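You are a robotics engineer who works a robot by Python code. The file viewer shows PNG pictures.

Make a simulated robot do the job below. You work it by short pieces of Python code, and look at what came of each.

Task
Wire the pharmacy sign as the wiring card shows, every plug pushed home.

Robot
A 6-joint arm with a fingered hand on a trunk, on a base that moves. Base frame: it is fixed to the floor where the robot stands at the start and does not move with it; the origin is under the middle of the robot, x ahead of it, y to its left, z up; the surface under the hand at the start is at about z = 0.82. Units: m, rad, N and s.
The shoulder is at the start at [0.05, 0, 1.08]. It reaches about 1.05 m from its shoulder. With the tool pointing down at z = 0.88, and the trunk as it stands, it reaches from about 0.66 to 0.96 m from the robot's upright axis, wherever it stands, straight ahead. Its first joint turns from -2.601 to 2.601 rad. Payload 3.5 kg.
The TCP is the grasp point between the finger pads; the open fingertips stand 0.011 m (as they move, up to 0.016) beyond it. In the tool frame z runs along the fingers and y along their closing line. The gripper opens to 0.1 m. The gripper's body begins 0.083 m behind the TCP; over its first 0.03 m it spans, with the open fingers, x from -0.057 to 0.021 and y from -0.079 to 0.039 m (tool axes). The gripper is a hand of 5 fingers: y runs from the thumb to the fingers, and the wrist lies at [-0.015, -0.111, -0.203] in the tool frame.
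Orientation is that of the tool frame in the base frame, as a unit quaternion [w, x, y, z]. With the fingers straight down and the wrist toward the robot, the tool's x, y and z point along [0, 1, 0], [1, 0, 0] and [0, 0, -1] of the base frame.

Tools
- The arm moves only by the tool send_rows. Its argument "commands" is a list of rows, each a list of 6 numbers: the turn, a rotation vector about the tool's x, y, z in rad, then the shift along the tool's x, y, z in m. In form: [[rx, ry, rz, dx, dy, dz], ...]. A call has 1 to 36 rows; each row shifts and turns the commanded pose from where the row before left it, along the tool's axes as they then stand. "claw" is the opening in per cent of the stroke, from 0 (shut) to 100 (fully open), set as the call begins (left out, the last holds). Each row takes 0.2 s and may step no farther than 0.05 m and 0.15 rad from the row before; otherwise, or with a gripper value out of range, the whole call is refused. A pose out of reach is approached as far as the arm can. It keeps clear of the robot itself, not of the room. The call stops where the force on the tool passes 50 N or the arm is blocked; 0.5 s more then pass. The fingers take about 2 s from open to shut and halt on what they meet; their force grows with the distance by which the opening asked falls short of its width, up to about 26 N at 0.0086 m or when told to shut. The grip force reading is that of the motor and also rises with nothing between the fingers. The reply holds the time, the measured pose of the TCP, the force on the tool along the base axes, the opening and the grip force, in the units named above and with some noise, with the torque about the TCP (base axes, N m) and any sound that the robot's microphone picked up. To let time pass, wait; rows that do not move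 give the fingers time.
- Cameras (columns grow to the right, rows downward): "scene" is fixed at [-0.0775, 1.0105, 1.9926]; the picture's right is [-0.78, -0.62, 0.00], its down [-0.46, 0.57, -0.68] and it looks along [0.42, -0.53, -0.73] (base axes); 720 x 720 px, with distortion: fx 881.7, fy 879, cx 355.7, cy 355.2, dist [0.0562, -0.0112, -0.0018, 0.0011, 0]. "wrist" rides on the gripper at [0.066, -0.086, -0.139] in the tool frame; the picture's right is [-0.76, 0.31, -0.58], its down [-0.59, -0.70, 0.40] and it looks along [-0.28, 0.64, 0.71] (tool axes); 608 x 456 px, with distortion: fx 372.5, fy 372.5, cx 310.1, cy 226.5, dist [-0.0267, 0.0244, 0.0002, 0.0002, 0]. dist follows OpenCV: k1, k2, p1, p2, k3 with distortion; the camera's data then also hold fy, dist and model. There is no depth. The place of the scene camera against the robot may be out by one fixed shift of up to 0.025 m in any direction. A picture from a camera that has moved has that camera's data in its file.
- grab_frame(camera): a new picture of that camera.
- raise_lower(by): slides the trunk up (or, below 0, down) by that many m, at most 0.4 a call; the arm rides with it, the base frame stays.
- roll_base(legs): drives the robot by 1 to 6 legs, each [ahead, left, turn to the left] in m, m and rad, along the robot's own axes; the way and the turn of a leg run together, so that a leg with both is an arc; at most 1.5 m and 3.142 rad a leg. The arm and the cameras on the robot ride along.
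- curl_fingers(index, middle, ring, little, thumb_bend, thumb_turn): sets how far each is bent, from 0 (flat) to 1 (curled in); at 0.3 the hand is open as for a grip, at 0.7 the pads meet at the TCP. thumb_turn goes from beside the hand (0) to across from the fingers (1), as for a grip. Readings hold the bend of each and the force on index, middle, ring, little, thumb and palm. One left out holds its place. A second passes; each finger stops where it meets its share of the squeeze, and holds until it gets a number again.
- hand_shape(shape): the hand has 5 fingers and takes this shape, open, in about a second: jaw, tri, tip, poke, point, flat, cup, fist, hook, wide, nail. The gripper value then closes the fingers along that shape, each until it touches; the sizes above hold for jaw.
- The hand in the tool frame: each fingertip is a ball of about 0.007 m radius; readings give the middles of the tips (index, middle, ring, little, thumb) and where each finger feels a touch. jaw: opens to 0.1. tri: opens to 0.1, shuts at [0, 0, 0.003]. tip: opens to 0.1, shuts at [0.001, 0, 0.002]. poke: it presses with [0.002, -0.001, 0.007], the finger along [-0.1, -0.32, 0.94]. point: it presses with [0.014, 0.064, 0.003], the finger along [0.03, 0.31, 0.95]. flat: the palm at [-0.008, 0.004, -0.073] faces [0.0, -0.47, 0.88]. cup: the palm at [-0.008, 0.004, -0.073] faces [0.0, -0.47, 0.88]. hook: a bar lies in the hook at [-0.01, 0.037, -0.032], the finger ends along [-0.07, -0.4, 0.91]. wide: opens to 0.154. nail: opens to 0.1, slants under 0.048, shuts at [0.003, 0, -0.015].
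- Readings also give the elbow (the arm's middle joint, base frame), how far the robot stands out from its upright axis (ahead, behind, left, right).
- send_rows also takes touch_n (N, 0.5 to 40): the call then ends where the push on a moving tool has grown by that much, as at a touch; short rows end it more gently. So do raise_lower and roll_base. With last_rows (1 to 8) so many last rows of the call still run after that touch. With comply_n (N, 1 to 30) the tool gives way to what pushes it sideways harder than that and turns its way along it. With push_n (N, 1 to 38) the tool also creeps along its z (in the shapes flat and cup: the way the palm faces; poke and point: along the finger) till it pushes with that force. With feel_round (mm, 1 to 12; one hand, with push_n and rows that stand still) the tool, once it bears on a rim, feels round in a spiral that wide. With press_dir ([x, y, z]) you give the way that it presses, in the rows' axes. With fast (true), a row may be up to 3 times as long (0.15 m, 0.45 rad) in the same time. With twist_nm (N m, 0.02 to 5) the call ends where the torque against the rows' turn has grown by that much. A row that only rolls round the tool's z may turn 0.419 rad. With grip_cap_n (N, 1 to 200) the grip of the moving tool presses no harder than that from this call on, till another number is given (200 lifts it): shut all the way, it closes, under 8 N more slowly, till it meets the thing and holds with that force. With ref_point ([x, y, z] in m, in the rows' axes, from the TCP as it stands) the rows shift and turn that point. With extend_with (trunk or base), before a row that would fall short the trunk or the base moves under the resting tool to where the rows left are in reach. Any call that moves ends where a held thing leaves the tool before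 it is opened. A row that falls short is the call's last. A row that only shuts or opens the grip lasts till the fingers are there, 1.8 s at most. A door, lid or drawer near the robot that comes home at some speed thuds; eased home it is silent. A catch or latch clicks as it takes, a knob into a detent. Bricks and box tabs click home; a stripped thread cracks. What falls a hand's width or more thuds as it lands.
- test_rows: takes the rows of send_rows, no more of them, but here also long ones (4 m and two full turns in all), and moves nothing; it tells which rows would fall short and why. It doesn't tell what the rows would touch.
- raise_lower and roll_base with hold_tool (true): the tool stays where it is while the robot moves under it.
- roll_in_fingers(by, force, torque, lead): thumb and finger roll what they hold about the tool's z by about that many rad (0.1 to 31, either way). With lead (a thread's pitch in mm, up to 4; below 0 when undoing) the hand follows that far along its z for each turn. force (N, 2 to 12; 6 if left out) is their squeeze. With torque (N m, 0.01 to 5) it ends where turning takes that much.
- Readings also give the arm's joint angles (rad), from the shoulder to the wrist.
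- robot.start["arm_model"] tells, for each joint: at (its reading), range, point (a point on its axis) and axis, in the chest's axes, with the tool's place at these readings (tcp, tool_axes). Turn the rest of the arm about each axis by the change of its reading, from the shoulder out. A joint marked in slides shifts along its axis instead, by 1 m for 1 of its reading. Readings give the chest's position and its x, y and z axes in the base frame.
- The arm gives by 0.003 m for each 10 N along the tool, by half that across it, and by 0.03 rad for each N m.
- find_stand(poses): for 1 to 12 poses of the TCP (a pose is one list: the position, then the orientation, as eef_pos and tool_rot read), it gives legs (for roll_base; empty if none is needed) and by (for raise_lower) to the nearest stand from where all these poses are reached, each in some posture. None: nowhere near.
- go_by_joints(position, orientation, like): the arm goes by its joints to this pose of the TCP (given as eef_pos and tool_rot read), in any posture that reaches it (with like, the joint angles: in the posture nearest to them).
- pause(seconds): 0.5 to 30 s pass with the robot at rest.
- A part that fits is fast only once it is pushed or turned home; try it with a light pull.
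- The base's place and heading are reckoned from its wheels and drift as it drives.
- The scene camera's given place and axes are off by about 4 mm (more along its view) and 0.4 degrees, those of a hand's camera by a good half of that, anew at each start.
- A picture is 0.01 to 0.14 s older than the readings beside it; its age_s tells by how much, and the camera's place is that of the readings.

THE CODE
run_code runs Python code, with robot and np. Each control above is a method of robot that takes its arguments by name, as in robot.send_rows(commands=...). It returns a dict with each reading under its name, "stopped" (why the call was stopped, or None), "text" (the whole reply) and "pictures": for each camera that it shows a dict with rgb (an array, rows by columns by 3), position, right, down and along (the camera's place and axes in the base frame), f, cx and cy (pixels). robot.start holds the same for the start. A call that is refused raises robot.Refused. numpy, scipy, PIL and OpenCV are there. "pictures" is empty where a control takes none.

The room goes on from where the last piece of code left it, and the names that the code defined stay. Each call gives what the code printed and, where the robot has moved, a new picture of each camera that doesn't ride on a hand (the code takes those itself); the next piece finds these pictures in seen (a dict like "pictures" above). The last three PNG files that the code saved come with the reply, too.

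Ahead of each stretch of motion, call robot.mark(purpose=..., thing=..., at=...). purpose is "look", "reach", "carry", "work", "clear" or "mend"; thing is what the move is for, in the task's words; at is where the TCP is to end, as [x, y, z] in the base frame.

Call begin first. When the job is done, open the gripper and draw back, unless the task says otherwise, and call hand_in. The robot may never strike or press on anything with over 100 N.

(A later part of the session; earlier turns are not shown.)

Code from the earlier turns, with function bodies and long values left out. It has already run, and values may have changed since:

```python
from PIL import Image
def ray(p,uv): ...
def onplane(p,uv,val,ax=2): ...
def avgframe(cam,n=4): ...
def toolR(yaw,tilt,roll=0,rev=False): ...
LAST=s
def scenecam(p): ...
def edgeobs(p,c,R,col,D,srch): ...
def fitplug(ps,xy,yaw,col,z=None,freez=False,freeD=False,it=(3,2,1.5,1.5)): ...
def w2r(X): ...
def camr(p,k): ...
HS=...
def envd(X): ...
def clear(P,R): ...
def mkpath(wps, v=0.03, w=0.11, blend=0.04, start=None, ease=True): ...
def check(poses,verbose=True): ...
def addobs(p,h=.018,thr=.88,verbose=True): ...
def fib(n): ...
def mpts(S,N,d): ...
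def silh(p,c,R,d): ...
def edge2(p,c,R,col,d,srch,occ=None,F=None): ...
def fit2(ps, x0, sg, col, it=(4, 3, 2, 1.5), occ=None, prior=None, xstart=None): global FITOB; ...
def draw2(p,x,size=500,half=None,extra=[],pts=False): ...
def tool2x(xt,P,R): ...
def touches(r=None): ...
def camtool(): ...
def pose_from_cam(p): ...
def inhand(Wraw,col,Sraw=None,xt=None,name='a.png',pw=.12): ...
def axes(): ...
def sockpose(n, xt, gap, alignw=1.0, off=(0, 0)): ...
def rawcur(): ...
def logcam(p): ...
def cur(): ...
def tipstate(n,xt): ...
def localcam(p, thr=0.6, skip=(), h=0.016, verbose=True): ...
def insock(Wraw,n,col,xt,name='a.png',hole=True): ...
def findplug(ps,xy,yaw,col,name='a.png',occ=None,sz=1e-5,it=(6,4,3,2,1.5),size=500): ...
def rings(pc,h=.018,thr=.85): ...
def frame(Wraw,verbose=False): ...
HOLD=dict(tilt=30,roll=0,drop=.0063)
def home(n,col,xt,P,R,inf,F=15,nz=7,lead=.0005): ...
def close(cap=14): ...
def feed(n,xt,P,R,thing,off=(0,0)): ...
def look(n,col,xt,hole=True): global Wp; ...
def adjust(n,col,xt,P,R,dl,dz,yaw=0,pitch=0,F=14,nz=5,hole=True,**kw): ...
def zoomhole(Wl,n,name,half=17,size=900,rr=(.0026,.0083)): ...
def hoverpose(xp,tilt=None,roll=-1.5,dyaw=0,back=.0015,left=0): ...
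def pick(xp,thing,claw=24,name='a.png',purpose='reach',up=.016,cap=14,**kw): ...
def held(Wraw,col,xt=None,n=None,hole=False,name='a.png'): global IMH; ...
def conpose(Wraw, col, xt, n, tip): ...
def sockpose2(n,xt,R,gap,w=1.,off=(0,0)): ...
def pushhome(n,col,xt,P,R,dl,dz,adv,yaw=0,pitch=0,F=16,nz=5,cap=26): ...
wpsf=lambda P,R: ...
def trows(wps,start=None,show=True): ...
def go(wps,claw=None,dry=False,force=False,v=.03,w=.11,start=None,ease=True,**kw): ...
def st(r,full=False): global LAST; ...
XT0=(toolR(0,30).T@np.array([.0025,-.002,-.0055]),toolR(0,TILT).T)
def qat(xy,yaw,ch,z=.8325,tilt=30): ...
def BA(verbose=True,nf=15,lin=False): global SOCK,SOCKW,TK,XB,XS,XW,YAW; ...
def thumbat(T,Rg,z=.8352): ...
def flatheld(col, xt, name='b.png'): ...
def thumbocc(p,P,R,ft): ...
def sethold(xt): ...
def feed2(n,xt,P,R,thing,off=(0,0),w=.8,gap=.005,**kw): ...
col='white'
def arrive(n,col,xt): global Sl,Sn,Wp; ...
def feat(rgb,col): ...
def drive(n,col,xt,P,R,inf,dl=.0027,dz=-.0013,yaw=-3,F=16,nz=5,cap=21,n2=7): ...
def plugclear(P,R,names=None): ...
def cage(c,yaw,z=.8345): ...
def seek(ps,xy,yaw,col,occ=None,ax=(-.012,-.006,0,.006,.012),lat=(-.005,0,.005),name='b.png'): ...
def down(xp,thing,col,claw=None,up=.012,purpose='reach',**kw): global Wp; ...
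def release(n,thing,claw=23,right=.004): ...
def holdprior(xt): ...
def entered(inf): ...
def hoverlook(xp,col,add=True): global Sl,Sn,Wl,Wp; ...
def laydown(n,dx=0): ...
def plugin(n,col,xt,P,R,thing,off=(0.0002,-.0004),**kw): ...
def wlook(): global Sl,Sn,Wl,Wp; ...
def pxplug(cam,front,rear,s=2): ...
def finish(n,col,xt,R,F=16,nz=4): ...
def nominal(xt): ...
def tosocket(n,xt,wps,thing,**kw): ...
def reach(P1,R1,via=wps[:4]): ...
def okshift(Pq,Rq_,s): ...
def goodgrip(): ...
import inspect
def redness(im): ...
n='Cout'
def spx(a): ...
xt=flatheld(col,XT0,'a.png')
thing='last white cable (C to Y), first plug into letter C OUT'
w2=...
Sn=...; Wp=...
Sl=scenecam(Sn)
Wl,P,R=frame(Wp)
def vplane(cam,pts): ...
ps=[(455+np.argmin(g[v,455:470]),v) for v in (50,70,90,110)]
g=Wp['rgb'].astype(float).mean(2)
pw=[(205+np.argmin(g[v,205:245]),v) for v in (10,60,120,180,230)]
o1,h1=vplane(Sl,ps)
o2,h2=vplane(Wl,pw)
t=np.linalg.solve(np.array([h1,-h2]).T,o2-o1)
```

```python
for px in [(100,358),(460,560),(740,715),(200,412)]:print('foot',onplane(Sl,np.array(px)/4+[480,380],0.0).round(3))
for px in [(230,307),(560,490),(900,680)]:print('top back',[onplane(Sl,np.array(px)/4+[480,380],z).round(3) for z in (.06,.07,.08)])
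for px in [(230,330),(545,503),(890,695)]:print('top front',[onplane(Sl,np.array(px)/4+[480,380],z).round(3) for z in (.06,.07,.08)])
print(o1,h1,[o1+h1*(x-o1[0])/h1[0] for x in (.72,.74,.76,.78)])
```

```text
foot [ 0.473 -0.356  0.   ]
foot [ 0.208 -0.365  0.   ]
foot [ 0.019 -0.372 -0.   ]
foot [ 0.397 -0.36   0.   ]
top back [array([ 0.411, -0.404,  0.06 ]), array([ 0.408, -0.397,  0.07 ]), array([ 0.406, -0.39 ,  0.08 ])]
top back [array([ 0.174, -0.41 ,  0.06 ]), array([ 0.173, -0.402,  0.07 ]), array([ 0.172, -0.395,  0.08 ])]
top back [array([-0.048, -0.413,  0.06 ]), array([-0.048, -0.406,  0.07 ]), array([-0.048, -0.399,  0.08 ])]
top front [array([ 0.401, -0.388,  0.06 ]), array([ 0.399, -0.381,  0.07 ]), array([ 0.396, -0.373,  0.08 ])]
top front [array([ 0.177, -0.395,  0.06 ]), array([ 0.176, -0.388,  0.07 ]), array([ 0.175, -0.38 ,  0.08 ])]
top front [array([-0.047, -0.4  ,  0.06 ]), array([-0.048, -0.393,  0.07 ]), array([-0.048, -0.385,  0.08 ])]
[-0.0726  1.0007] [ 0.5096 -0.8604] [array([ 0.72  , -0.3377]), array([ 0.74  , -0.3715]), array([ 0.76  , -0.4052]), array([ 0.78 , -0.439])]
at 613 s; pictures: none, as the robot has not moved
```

```python
R0=toolR(2,30);x,y=.645,-.252
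w3=[(np.array([x,y,1.13]),R0,.02),(np.array([x-.002,y-.002,1.10]),R0,.012),(np.array([x-.052,y+.003,1.04]),R0,.02),(np.array([x-.072,y+.012,.96]),R0,.025)]
go(w3,v=.02,grip_cap_n=20)
print(LAST['finger forces'],LAST['fingertips'][0],LAST['fingertips'][4])
Wp=avgframe('wrist',2);Image.fromarray(Wp['rgb']).resize((1216,912),Image.BICUBIC).save('c.png')
Sn=avgframe('scene',3);Image.fromarray(Sn['rgb'][100:340,400:640]).resize((960,960),Image.BICUBIC).save('a.png')
```

```text
rows 14 margin 0.41 at 13 [ 0.29  1.46  0.    0.08 -0.62 -0.88  1.69] clear 0.065 (part 5 at 4) jump 0.04
t 618.2 pos [0.5715, -0.2404, 0.9601] F [0.5, -0.3, -0.4] gap 0.0053 gf 9.0 
  err [-1.6173 -0.9727 -1.1981] [-0.04  0.06 -0.22]
[10.1, 0.0, 0.0, 0.0, 10.0, 0.0] [0.0014, 0.014, 0.0035] [0.0011, -0.0082, 0.0032]
at 618 s; pictures: scene, c.png, a.png
```

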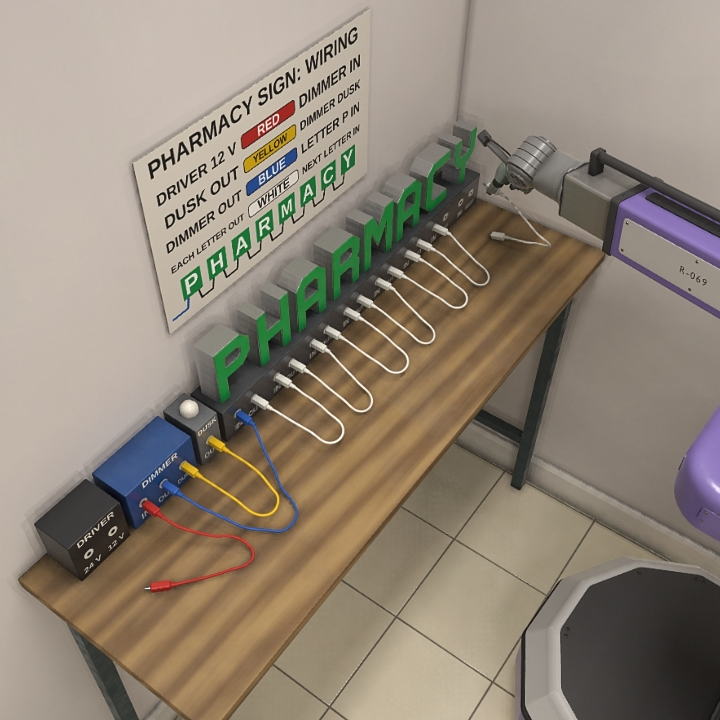

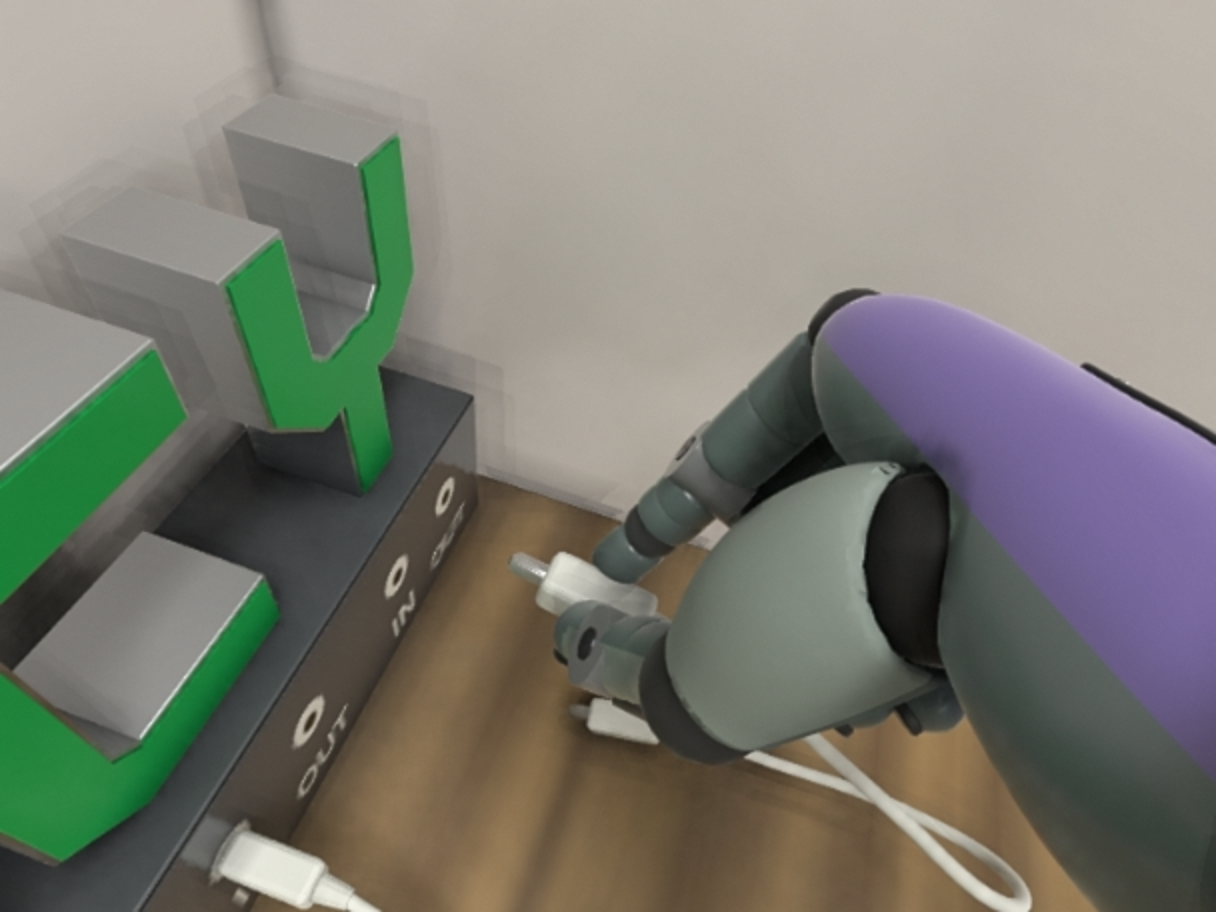

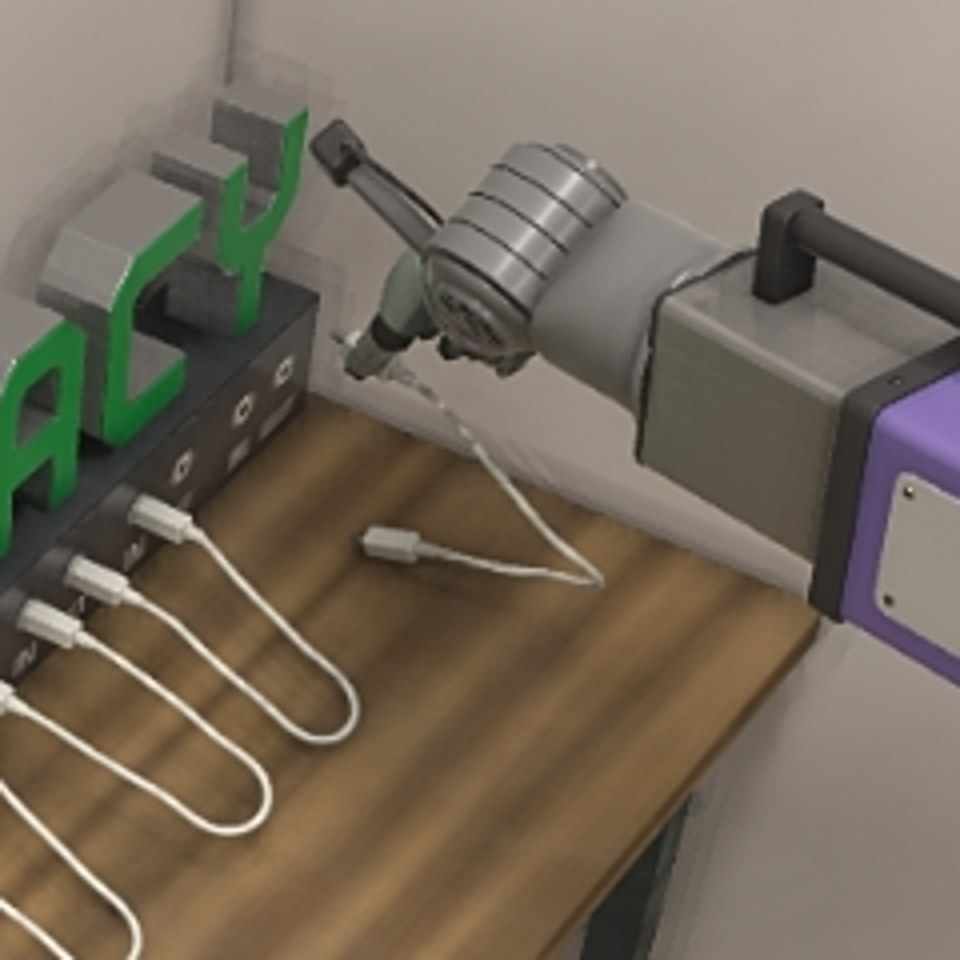

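```python
Pp,Rp=sockpose(n,nominal(xt),.015,0)
go([(Pp+[-.03,-.008,.025],Rp,.025),(Pp,Rp,.015)],grip_cap_n=21)
xt,P,R,inf=arrive(n,col,xt);Image.open('a.png').save('c.png');snap=False
if abs(inf['yaw'])<.07 and abs(inf['pitch'])<.06:snap,xt,P,R,inf=plugin(n,col,xt,P,R,thing,dl=.0023,yaw=-2.5,nz=6)
print(snap,inf)
```

```text
rows 8 margin 0.42 at 0 [ 0.28  1.45  0.    0.08 -0.63 -0.87  1.7 ] clear 0.045 (part 2 at 7) jump 0.04
t 620.4 pos [0.6147, -0.2111, 0.8703] F [0.0, -0.3, -0.3] gap 0.0048 gf 9.6 
  err [ 0.4111 -0.9425 -2.0035] [-0.08  0.09 -0.13]
[9.8, 0.1, 0.0, 0.1, 9.8, 0.0] [0.0014, 0.014, 0.0035] [0.0012, -0.007, 0.0039]
in hand [ 3.6 -3.3 -4.8] ypr [-5.7  1.4  1. ] mid [ 2.3 -3.9 -2.4] fit 0.18 55
  vs socket: centre [-36.8  -0.1  -1. ] tip [-13.3  -2.5  -0.4] front gap 23.2 yaw,pitch [-5.8  1.4]
False {'gap': np.float64(0.023199660322477986), 'yaw': np.float64(-0.10097125760577672), 'pitch': np.float64(0.024122497058494532), 'tip': array([-0.0133, -0.0025, -0.0004]), 'c': array([-0.0368, -0.0001, -0.001 ])}
at 620 s; pictures: scene, a.png, c.png
```

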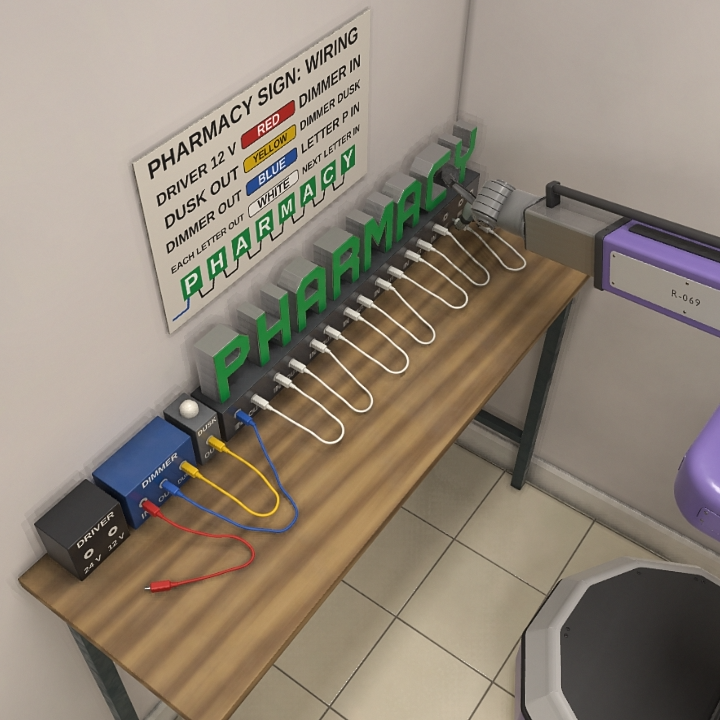

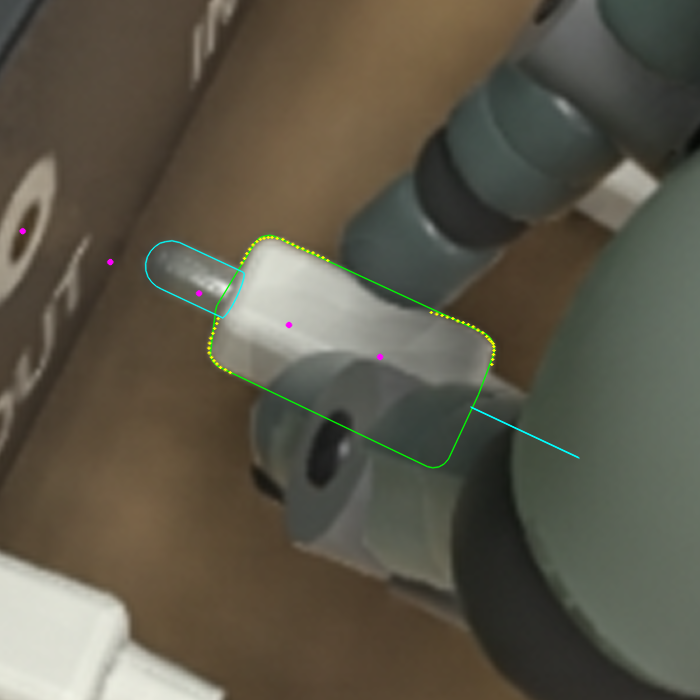

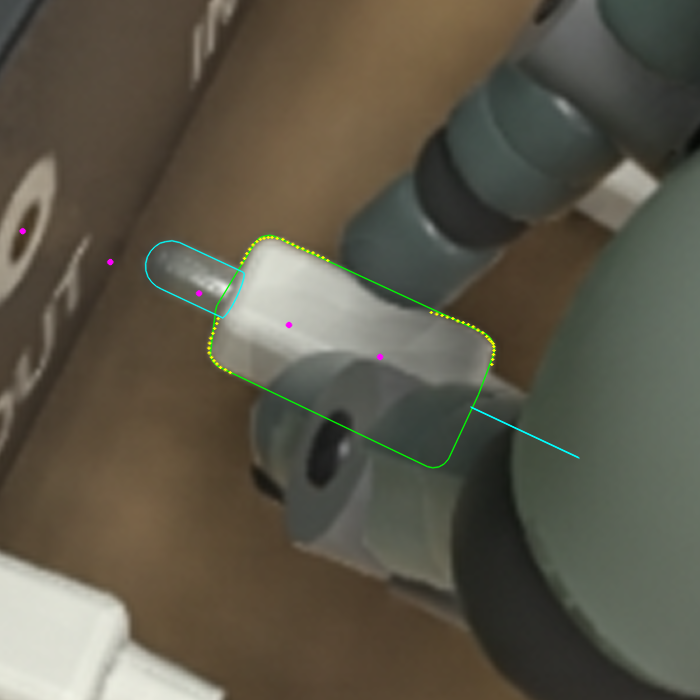

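```python
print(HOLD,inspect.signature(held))
HOLD.update(yaw=np.radians(-5.5),sy=.04)
xt,P,R,inf=held(Wp,col,xt,n)
feed2(n,xt,P,R,thing,w=.8,off=(0.0001,-.0004),grip_cap_n=21)
xt,P,R,inf=look(n,col,xt,False);print(entered(inf),inf)
```

```text
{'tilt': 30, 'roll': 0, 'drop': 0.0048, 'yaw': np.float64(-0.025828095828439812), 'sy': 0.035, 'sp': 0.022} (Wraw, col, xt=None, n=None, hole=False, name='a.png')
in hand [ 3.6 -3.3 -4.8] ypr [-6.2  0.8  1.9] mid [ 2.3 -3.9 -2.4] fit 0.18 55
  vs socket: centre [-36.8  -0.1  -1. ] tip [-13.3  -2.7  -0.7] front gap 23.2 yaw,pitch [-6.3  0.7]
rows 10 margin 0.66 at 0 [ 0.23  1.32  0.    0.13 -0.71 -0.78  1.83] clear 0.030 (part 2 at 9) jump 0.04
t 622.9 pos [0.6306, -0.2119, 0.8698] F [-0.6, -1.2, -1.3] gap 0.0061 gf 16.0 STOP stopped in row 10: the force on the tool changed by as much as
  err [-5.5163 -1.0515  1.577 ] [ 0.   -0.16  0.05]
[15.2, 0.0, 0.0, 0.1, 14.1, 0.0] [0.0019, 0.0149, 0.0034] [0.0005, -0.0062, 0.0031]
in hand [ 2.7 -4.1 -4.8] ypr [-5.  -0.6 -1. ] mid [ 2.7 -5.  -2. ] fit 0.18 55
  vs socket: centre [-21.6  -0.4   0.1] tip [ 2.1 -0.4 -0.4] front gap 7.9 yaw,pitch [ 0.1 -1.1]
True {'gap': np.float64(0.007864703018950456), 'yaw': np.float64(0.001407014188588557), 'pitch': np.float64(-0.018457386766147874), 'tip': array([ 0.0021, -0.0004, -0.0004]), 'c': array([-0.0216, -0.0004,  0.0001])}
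at 623 s; pictures: scene, a.png
```

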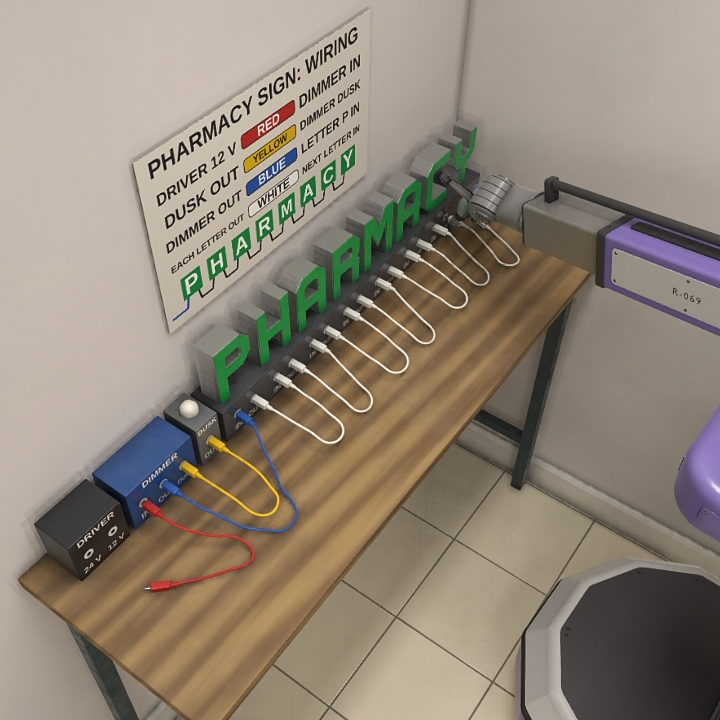

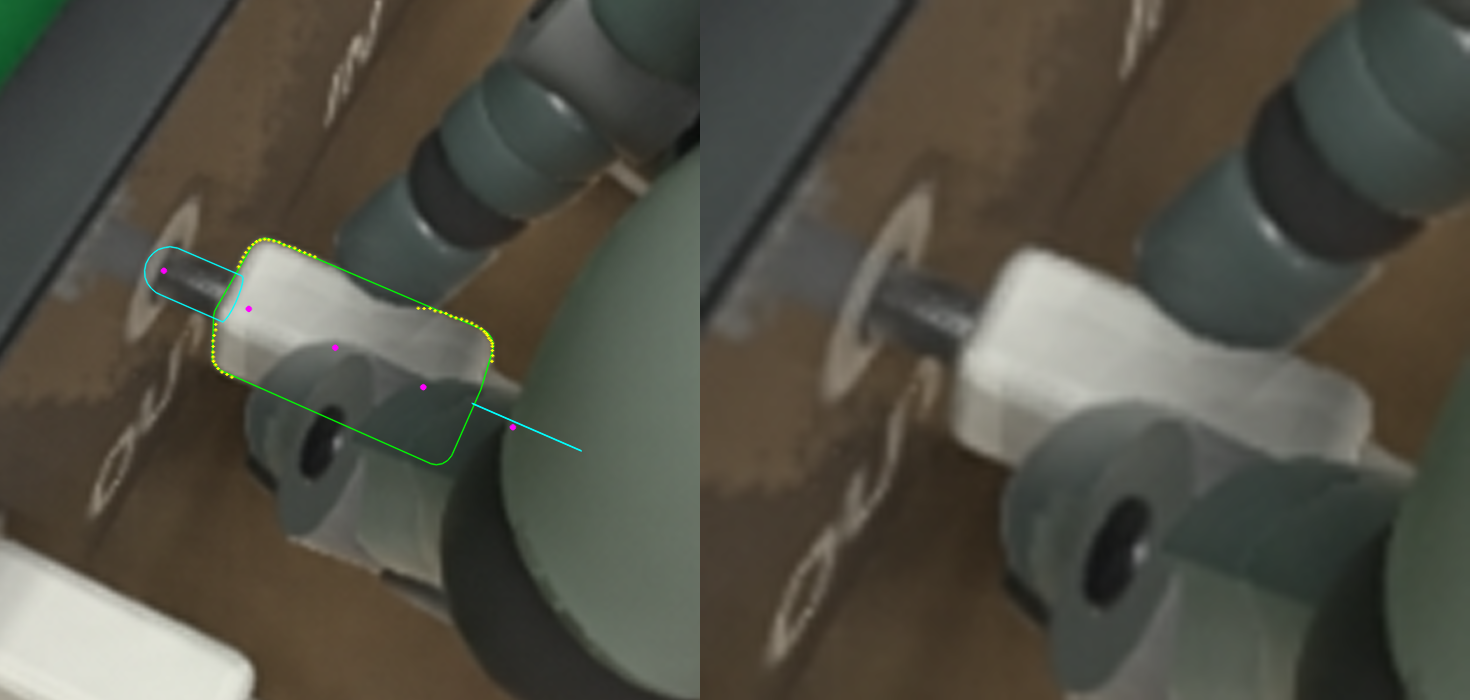

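```python
HOLD.update(yaw=np.radians(-3.5))
snap,xt,P,R,inf=drive(n,col,xt,P,R,inf,dl=.0021,yaw=-3,nz=6);print(snap,inf)
```

```text
t 626.5 pos [0.6408, -0.2103, 0.872] F [-16.3, 0.1, 4.4] gap 0.0063 gf 20.9 
    mean force: [-12.1, -2.15, 3.05] | heard: snap
[21.3, 0.1, 0.0, 0.0, 21.6, 0.1] [0.001, 0.0156, 0.0031] [-0.0003, -0.0064, 0.003]
in hand [ 0.1 -4.7 -4.6] ypr [-6.3 -6.5 -2.8] mid [ 2.3 -4.7 -2.1] fit 0.12 26
  vs socket: centre [-14.4   1.2   1.8] tip [ 9.1 -0.6 -1.3] front gap 0.8 yaw,pitch [-4.4 -7.3]
True {'gap': np.float64(0.0008182434013360978), 'yaw': np.float64(-0.07773304674395003), 'pitch': np.float64(-0.12765165570687795), 'tip': array([ 0.0091, -0.0006, -0.0013]), 'c': array([-0.0144,  0.0012,  0.0018])}
at 626 s; pictures: scene, a.png
```

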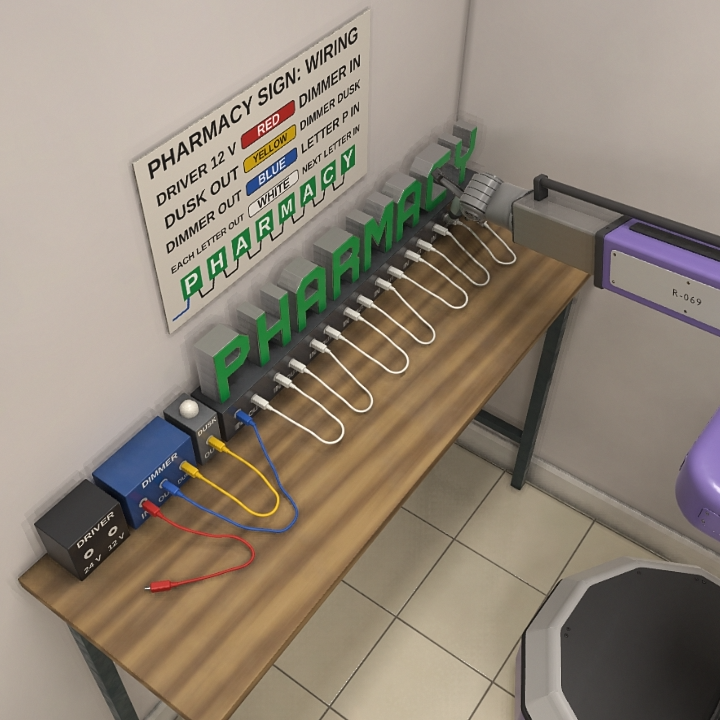

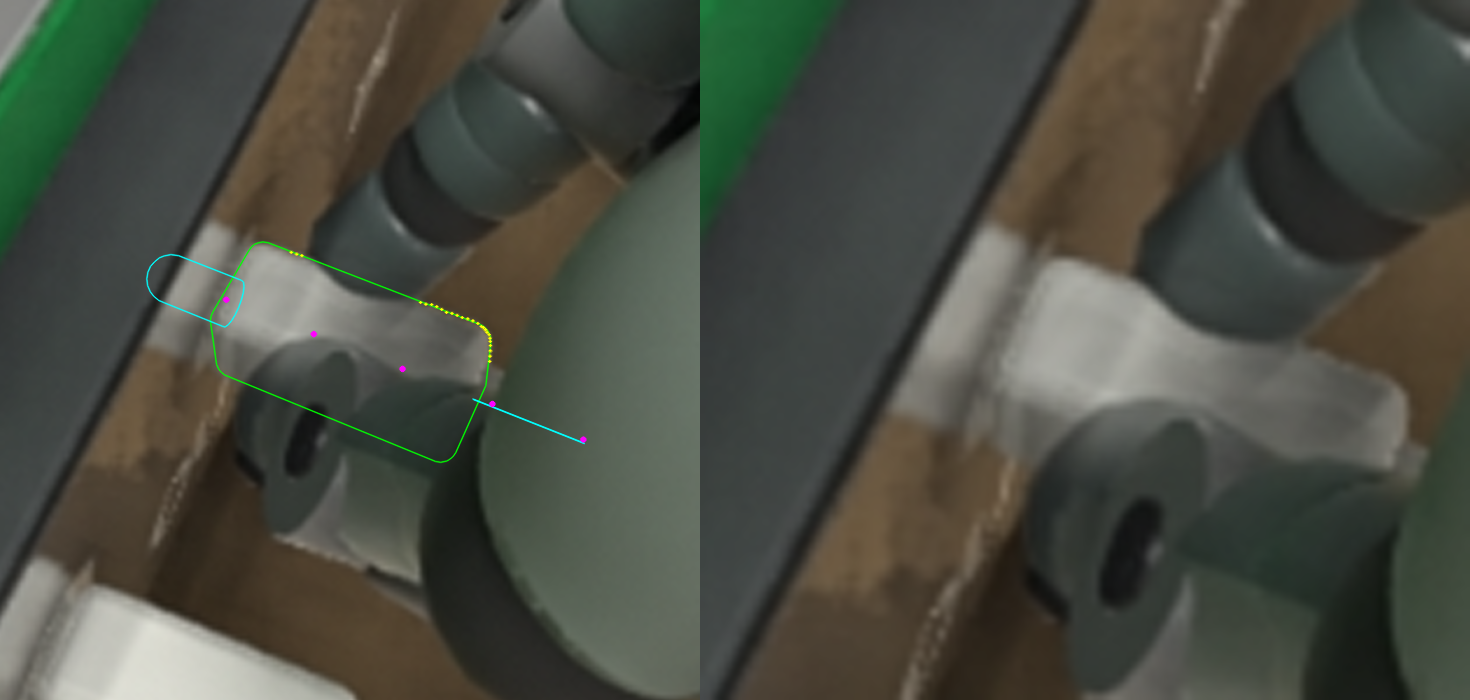

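```python
P,R=release('Cout',thing,claw=23,right=.005)
thing='last white cable (C to Y), second plug'
robot.mark(purpose='reach',thing=thing,at=[.57,-.27,.833])
go([(P+[-.022,-.003,.034],R,.02),(np.array([.575,-.25,.905]),toolR(5,30,-1.5),.02),(np.array([.54,-.275,.885]),toolR(8,30,-1.5),.02)],claw=26,w=.13)
P,R=wlook()
```

```text
t 627.7 pos [0.6408, -0.2136, 0.8693] F [0.1, -0.1, 0.3] gap 0.0277 gf 0.0 
[0.0001, 0.0216, 0.0046] [0.0005, -0.0215, 0.0018] [0.1, 0.0, 0.0, 0.0, 0.1, 0.0]
rows 10 margin 0.34 at 9 [ 0.39  1.32  0.    0.07 -0.6  -0.63  1.58] clear 0.023 (part 2 at 0) jump 0.05
t 631.0 pos [0.5416, -0.2751, 0.8852] F [0.2, -0.3, 0.6] gap 0.0243 gf 0.1 
  err [ 2.2203 -0.0166  0.3714] [ 0.11 -0.18  0.32]
at 631 s; pictures: scene, c.png
```

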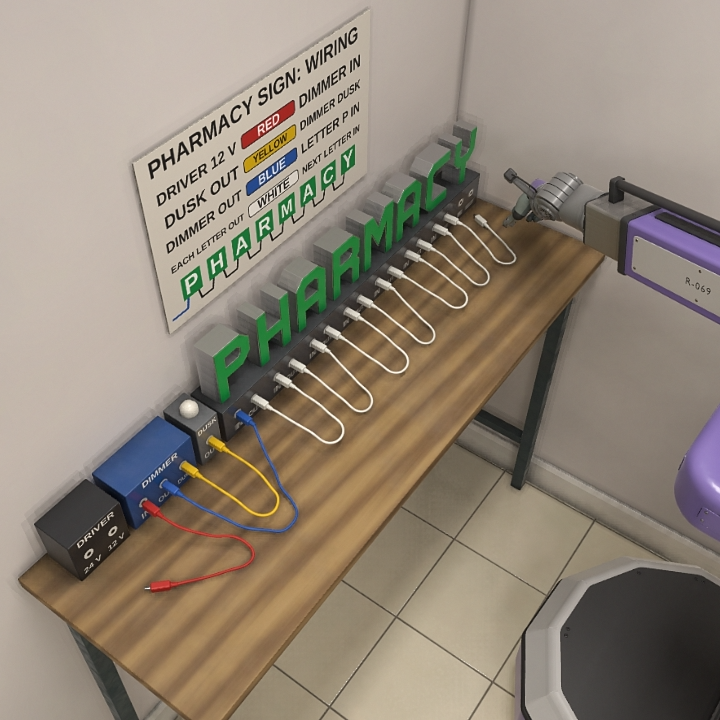

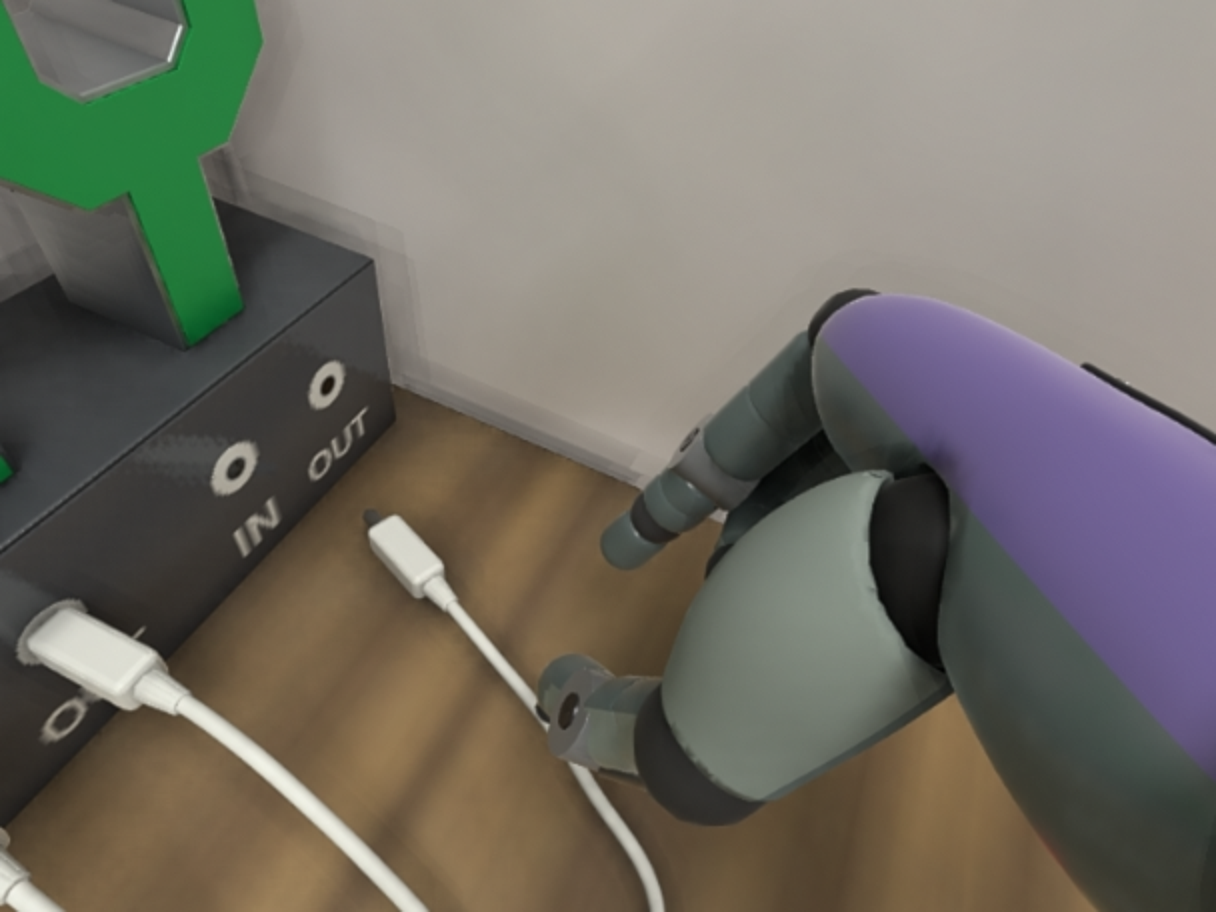

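```python
xy,y=pxplug(Wl,(381,526),(430,582));print(xy,y)
xq=seek([Wl],xy,y,col,None,ax=(-.003,0,.003),lat=(-.002,0,.002),name='a.png')
for dy in (2,6,10):
    Pt,Rg,Ph=hoverpose(xq,dyaw=dy);print(Pt,Ph,clear(Pt,Rg),plugclear(Pt,Rg));go([(Ph,Rg,.02),(Pt,Rg,.01)],dry=True)
for i,(c,r) in enumerate(HS):print(i,(Pt+Rg@np.array(c)).round(3),r,round(envd(Pt+Rg@np.array(c))-r,3))
```

```text
[ 0.6174 -0.2921] -19.80556296535483
plug [ 0.6178 -0.2927  0.8258] yaw -18.5 0.21 90
[ 0.6144 -0.2921  0.8327] [ 0.5882 -0.2794  0.8622] (np.float64(0.00902531093564741), 7) (np.float64(0.0146), 'Cout', 8, 0.06)
rows 11 margin 0.37 at 0 [ 0.38  1.32  0.    0.07 -0.62 -0.64  1.61] clear 0.009 (part 7 at 10) jump 0.14
[ 0.6144 -0.2922  0.8327] [ 0.5874 -0.2813  0.8622] (np.float64(0.00902531093564741), 7) (np.float64(0.016), 'Cout', 8, 0.06)
rows 10 margin 0.37 at 0 [ 0.38  1.32  0.    0.07 -0.62 -0.64  1.61] clear 0.009 (part 7 at 9) jump 0.15
[ 0.6144 -0.2923  0.8327] [ 0.5867 -0.2834  0.8622] (np.float64(0.00902531093564741), 7) (np.float64(0.0178), 'Cout', 8, 0.06)
rows 10 margin 0.37 at 0 [ 0.38  1.32  0.    0.07 -0.61 -0.64  1.6 ] clear 0.009 (part 7 at 9) jump 0.15
0 [ 0.518 -0.161  0.998] 0.047 0.099
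1 [ 0.535 -0.198  0.961] 0.045 0.085
2 [ 0.615 -0.202  0.984] 0.022 0.028
3 [ 0.548 -0.24   0.922] 0.04 0.062
4 [ 0.554 -0.287  0.902] 0.038 0.041
5 [ 0.585 -0.317  0.888] 0.014 0.034
6 [ 0.554 -0.308  0.852] 0.012 0.02
7 [ 0.578 -0.299  0.838] 0.009 0.009
8 [ 0.59  -0.252  0.884] 0.02 0.044
at 631 s; pictures: scene, a.png
```

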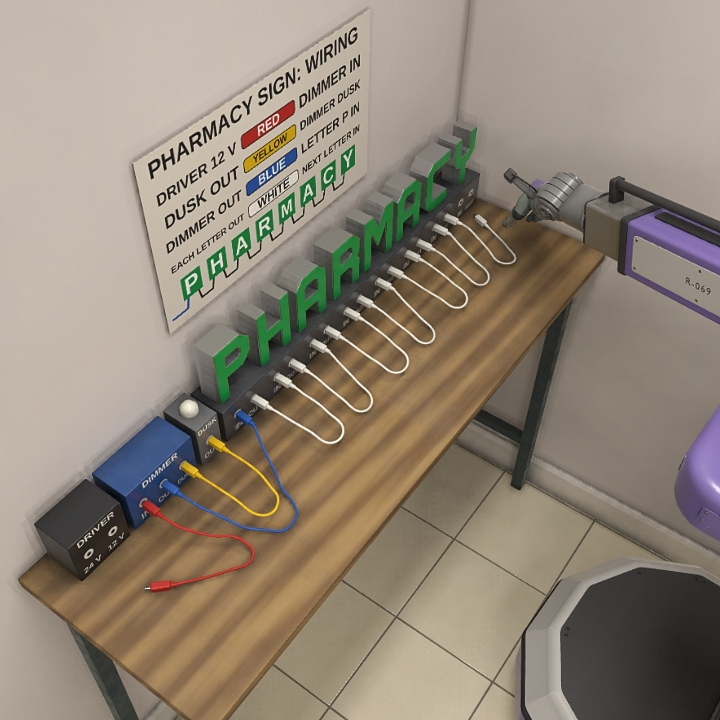

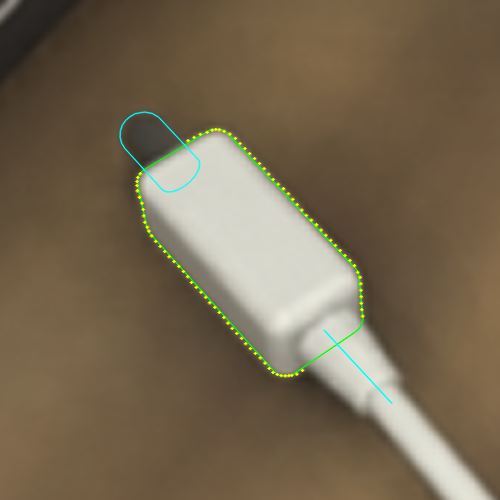

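```python
Pt,Rg,Ph=hoverpose(xq,dyaw=4)
robot.mark(purpose='reach',thing=thing,at=Pt.tolist())
go([(Ph,Rg,.02)])
xp=hoverlook(xq,col)
if np.linalg.norm(xp[:2]-xq[:2])<.003:
    ok,xq=down(xp,thing,col,up=.014,back=.0015,left=.0008,dyaw=4)
    print(ok,xq)
    if ok:
        close(15);xt=flatheld(col,XT0,'a.png');holdprior(xt);print(goodgrip())
```

```text
rows 6 margin 0.37 at 0 [ 0.38  1.32  0.    0.07 -0.62 -0.64  1.61] clear 0.039 (part 7 at 5) jump 0.15
t 632.6 pos [0.5873, -0.2787, 0.862] F [0.4, 0.0, -0.3] gap 0.0243 gf 0.1 
  err [-0.2393  0.9148  0.9634] [-0.26 -0.08 -0.05]
plug [ 0.6174 -0.292   0.8258] yaw -18.9 0.19 110
rows 13 margin 0.61 at 12 [ 0.28  1.27  0.    0.19 -0.86 -0.94  2.14] clear 0.003 (part 7 at 12) jump 0.01
t 635.7 pos [0.6143, -0.2912, 0.8335] F [0.3, -0.3, 0.4] gap 0.0245 gf 0.1 STOP stopped in row 12: the force on the tool changed by as much as
  err [-0.5205 -1.2322  7.5398] [ 0.14 -0.22  0.03]
plug [ 0.6171 -0.2923  0.8258] yaw -18.9 0.17 106
z 0.8333 hand off [ 0.8 -0.8  0.5] dyaw 0.0 [0.0, 0.0, 0.0, 0.0, 0.3, 0.0] [-0.0001, 0.0196, 0.0041] [-0.0006, -0.0215, 0.0034]
True [ 0.6171 -0.2923  0.8258 -0.3298 -0.      0.      0.0274  0.0117  0.0117]
t 638.3 pos [0.6142, -0.292, 0.8314] F [0.7, -0.6, 2.7] gap 0.01 gf 15.5 
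[11.3, 0.0, 0.1, 0.0, 13.0, 0.0] [0.001, 0.0141, 0.0028] [0.001, -0.0081, 0.0019]
flat in hand [ 2.4 -3.6 -4.8] ypr [-0.7 -0.6 -0.1] z 0.8267 0.19 52
True
at 638 s; pictures: scene, c.png, b.png, a.png
```

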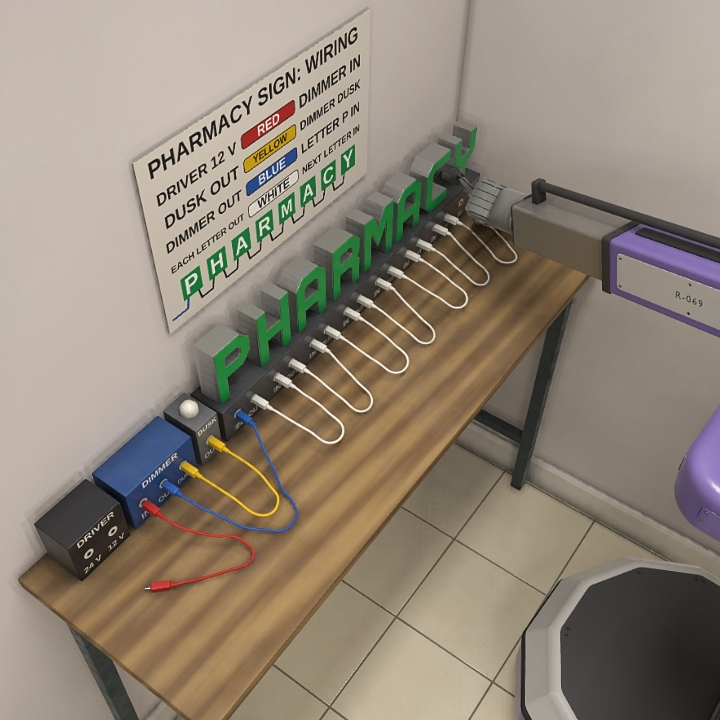

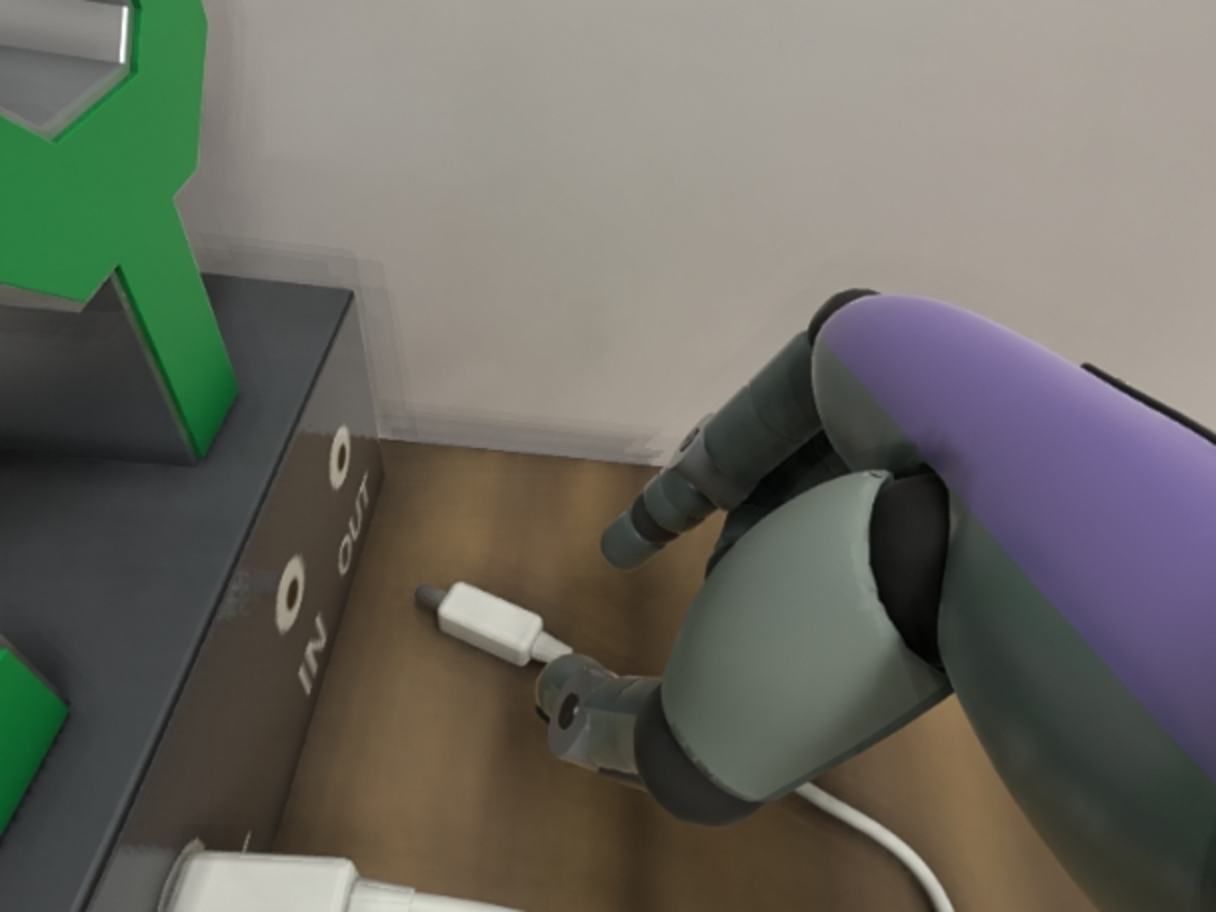

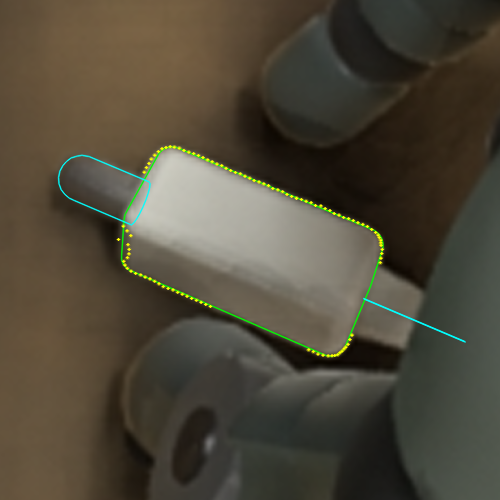

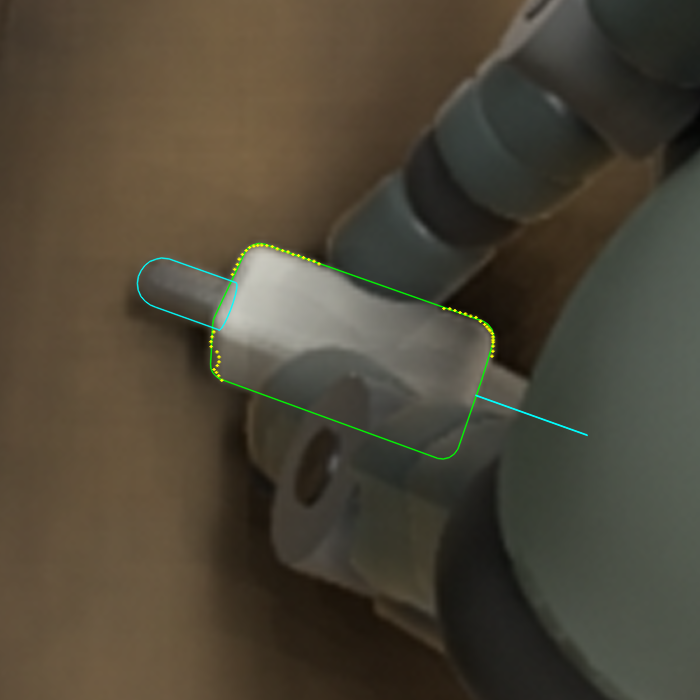

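```python
n='Yin';P,R=cur();thing='last white cable (C to Y), second plug into letter Y IN'
Pp,Rp=sockpose(n,nominal(xt),.015,0)
robot.mark(purpose='carry',thing=thing,at=Pp.tolist())
go([(P+[-.001,.003,.022],toolR(-9,30,-1),.012),(Pp,Rp,.015)],v=.018,grip_cap_n=21)
xt,P,R,inf=arrive(n,col,xt);Image.open('a.png').save('c.png');snap=False
if abs(inf['yaw'])<.07 and abs(inf['pitch'])<.06:snap,xt,P,R,inf=plugin(n,col,xt,P,R,thing,dl=.0023,yaw=-2.5,nz=6)
print(snap,inf)
```

```text
rows 6 margin 0.62 at 0 [ 0.28  1.28  0.    0.18 -0.85 -0.93  2.12] clear 0.011 (part 7 at 0) jump 0.11
t 639.8 pos [0.6173, -0.2708, 0.8701] F [-0.2, 0.8, 0.0] gap 0.0156 gf 9.3 
  err [ 0.2113 -0.7035 -1.2864] [ 0.04  0.2  -0.08]
[7.2, 0.0, 0.0, 0.1, 7.1, 0.0] [0.001, 0.0141, 0.0028] [0.0015, -0.008, 0.0018]
in hand [ 2.9 -3.5 -4.7] ypr [-3.9  1.   1.4] mid [ 2.4 -3.6 -1.6] fit 0.15 56
  vs socket: centre [-37.6  -0.8  -1.2] tip [-13.9  -2.5  -0.8] front gap 23.9 yaw,pitch [-4.   0.9]
False {'gap': np.float64(0.023900900992434058), 'yaw': np.float64(-0.0704442756624622), 'pitch': np.float64(0.015245478276215398), 'tip': array([-0.0139, -0.0025, -0.0008]), 'c': array([-0.0376, -0.0008, -0.0012])}
at 640 s; pictures: scene, a.png, c.png
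```

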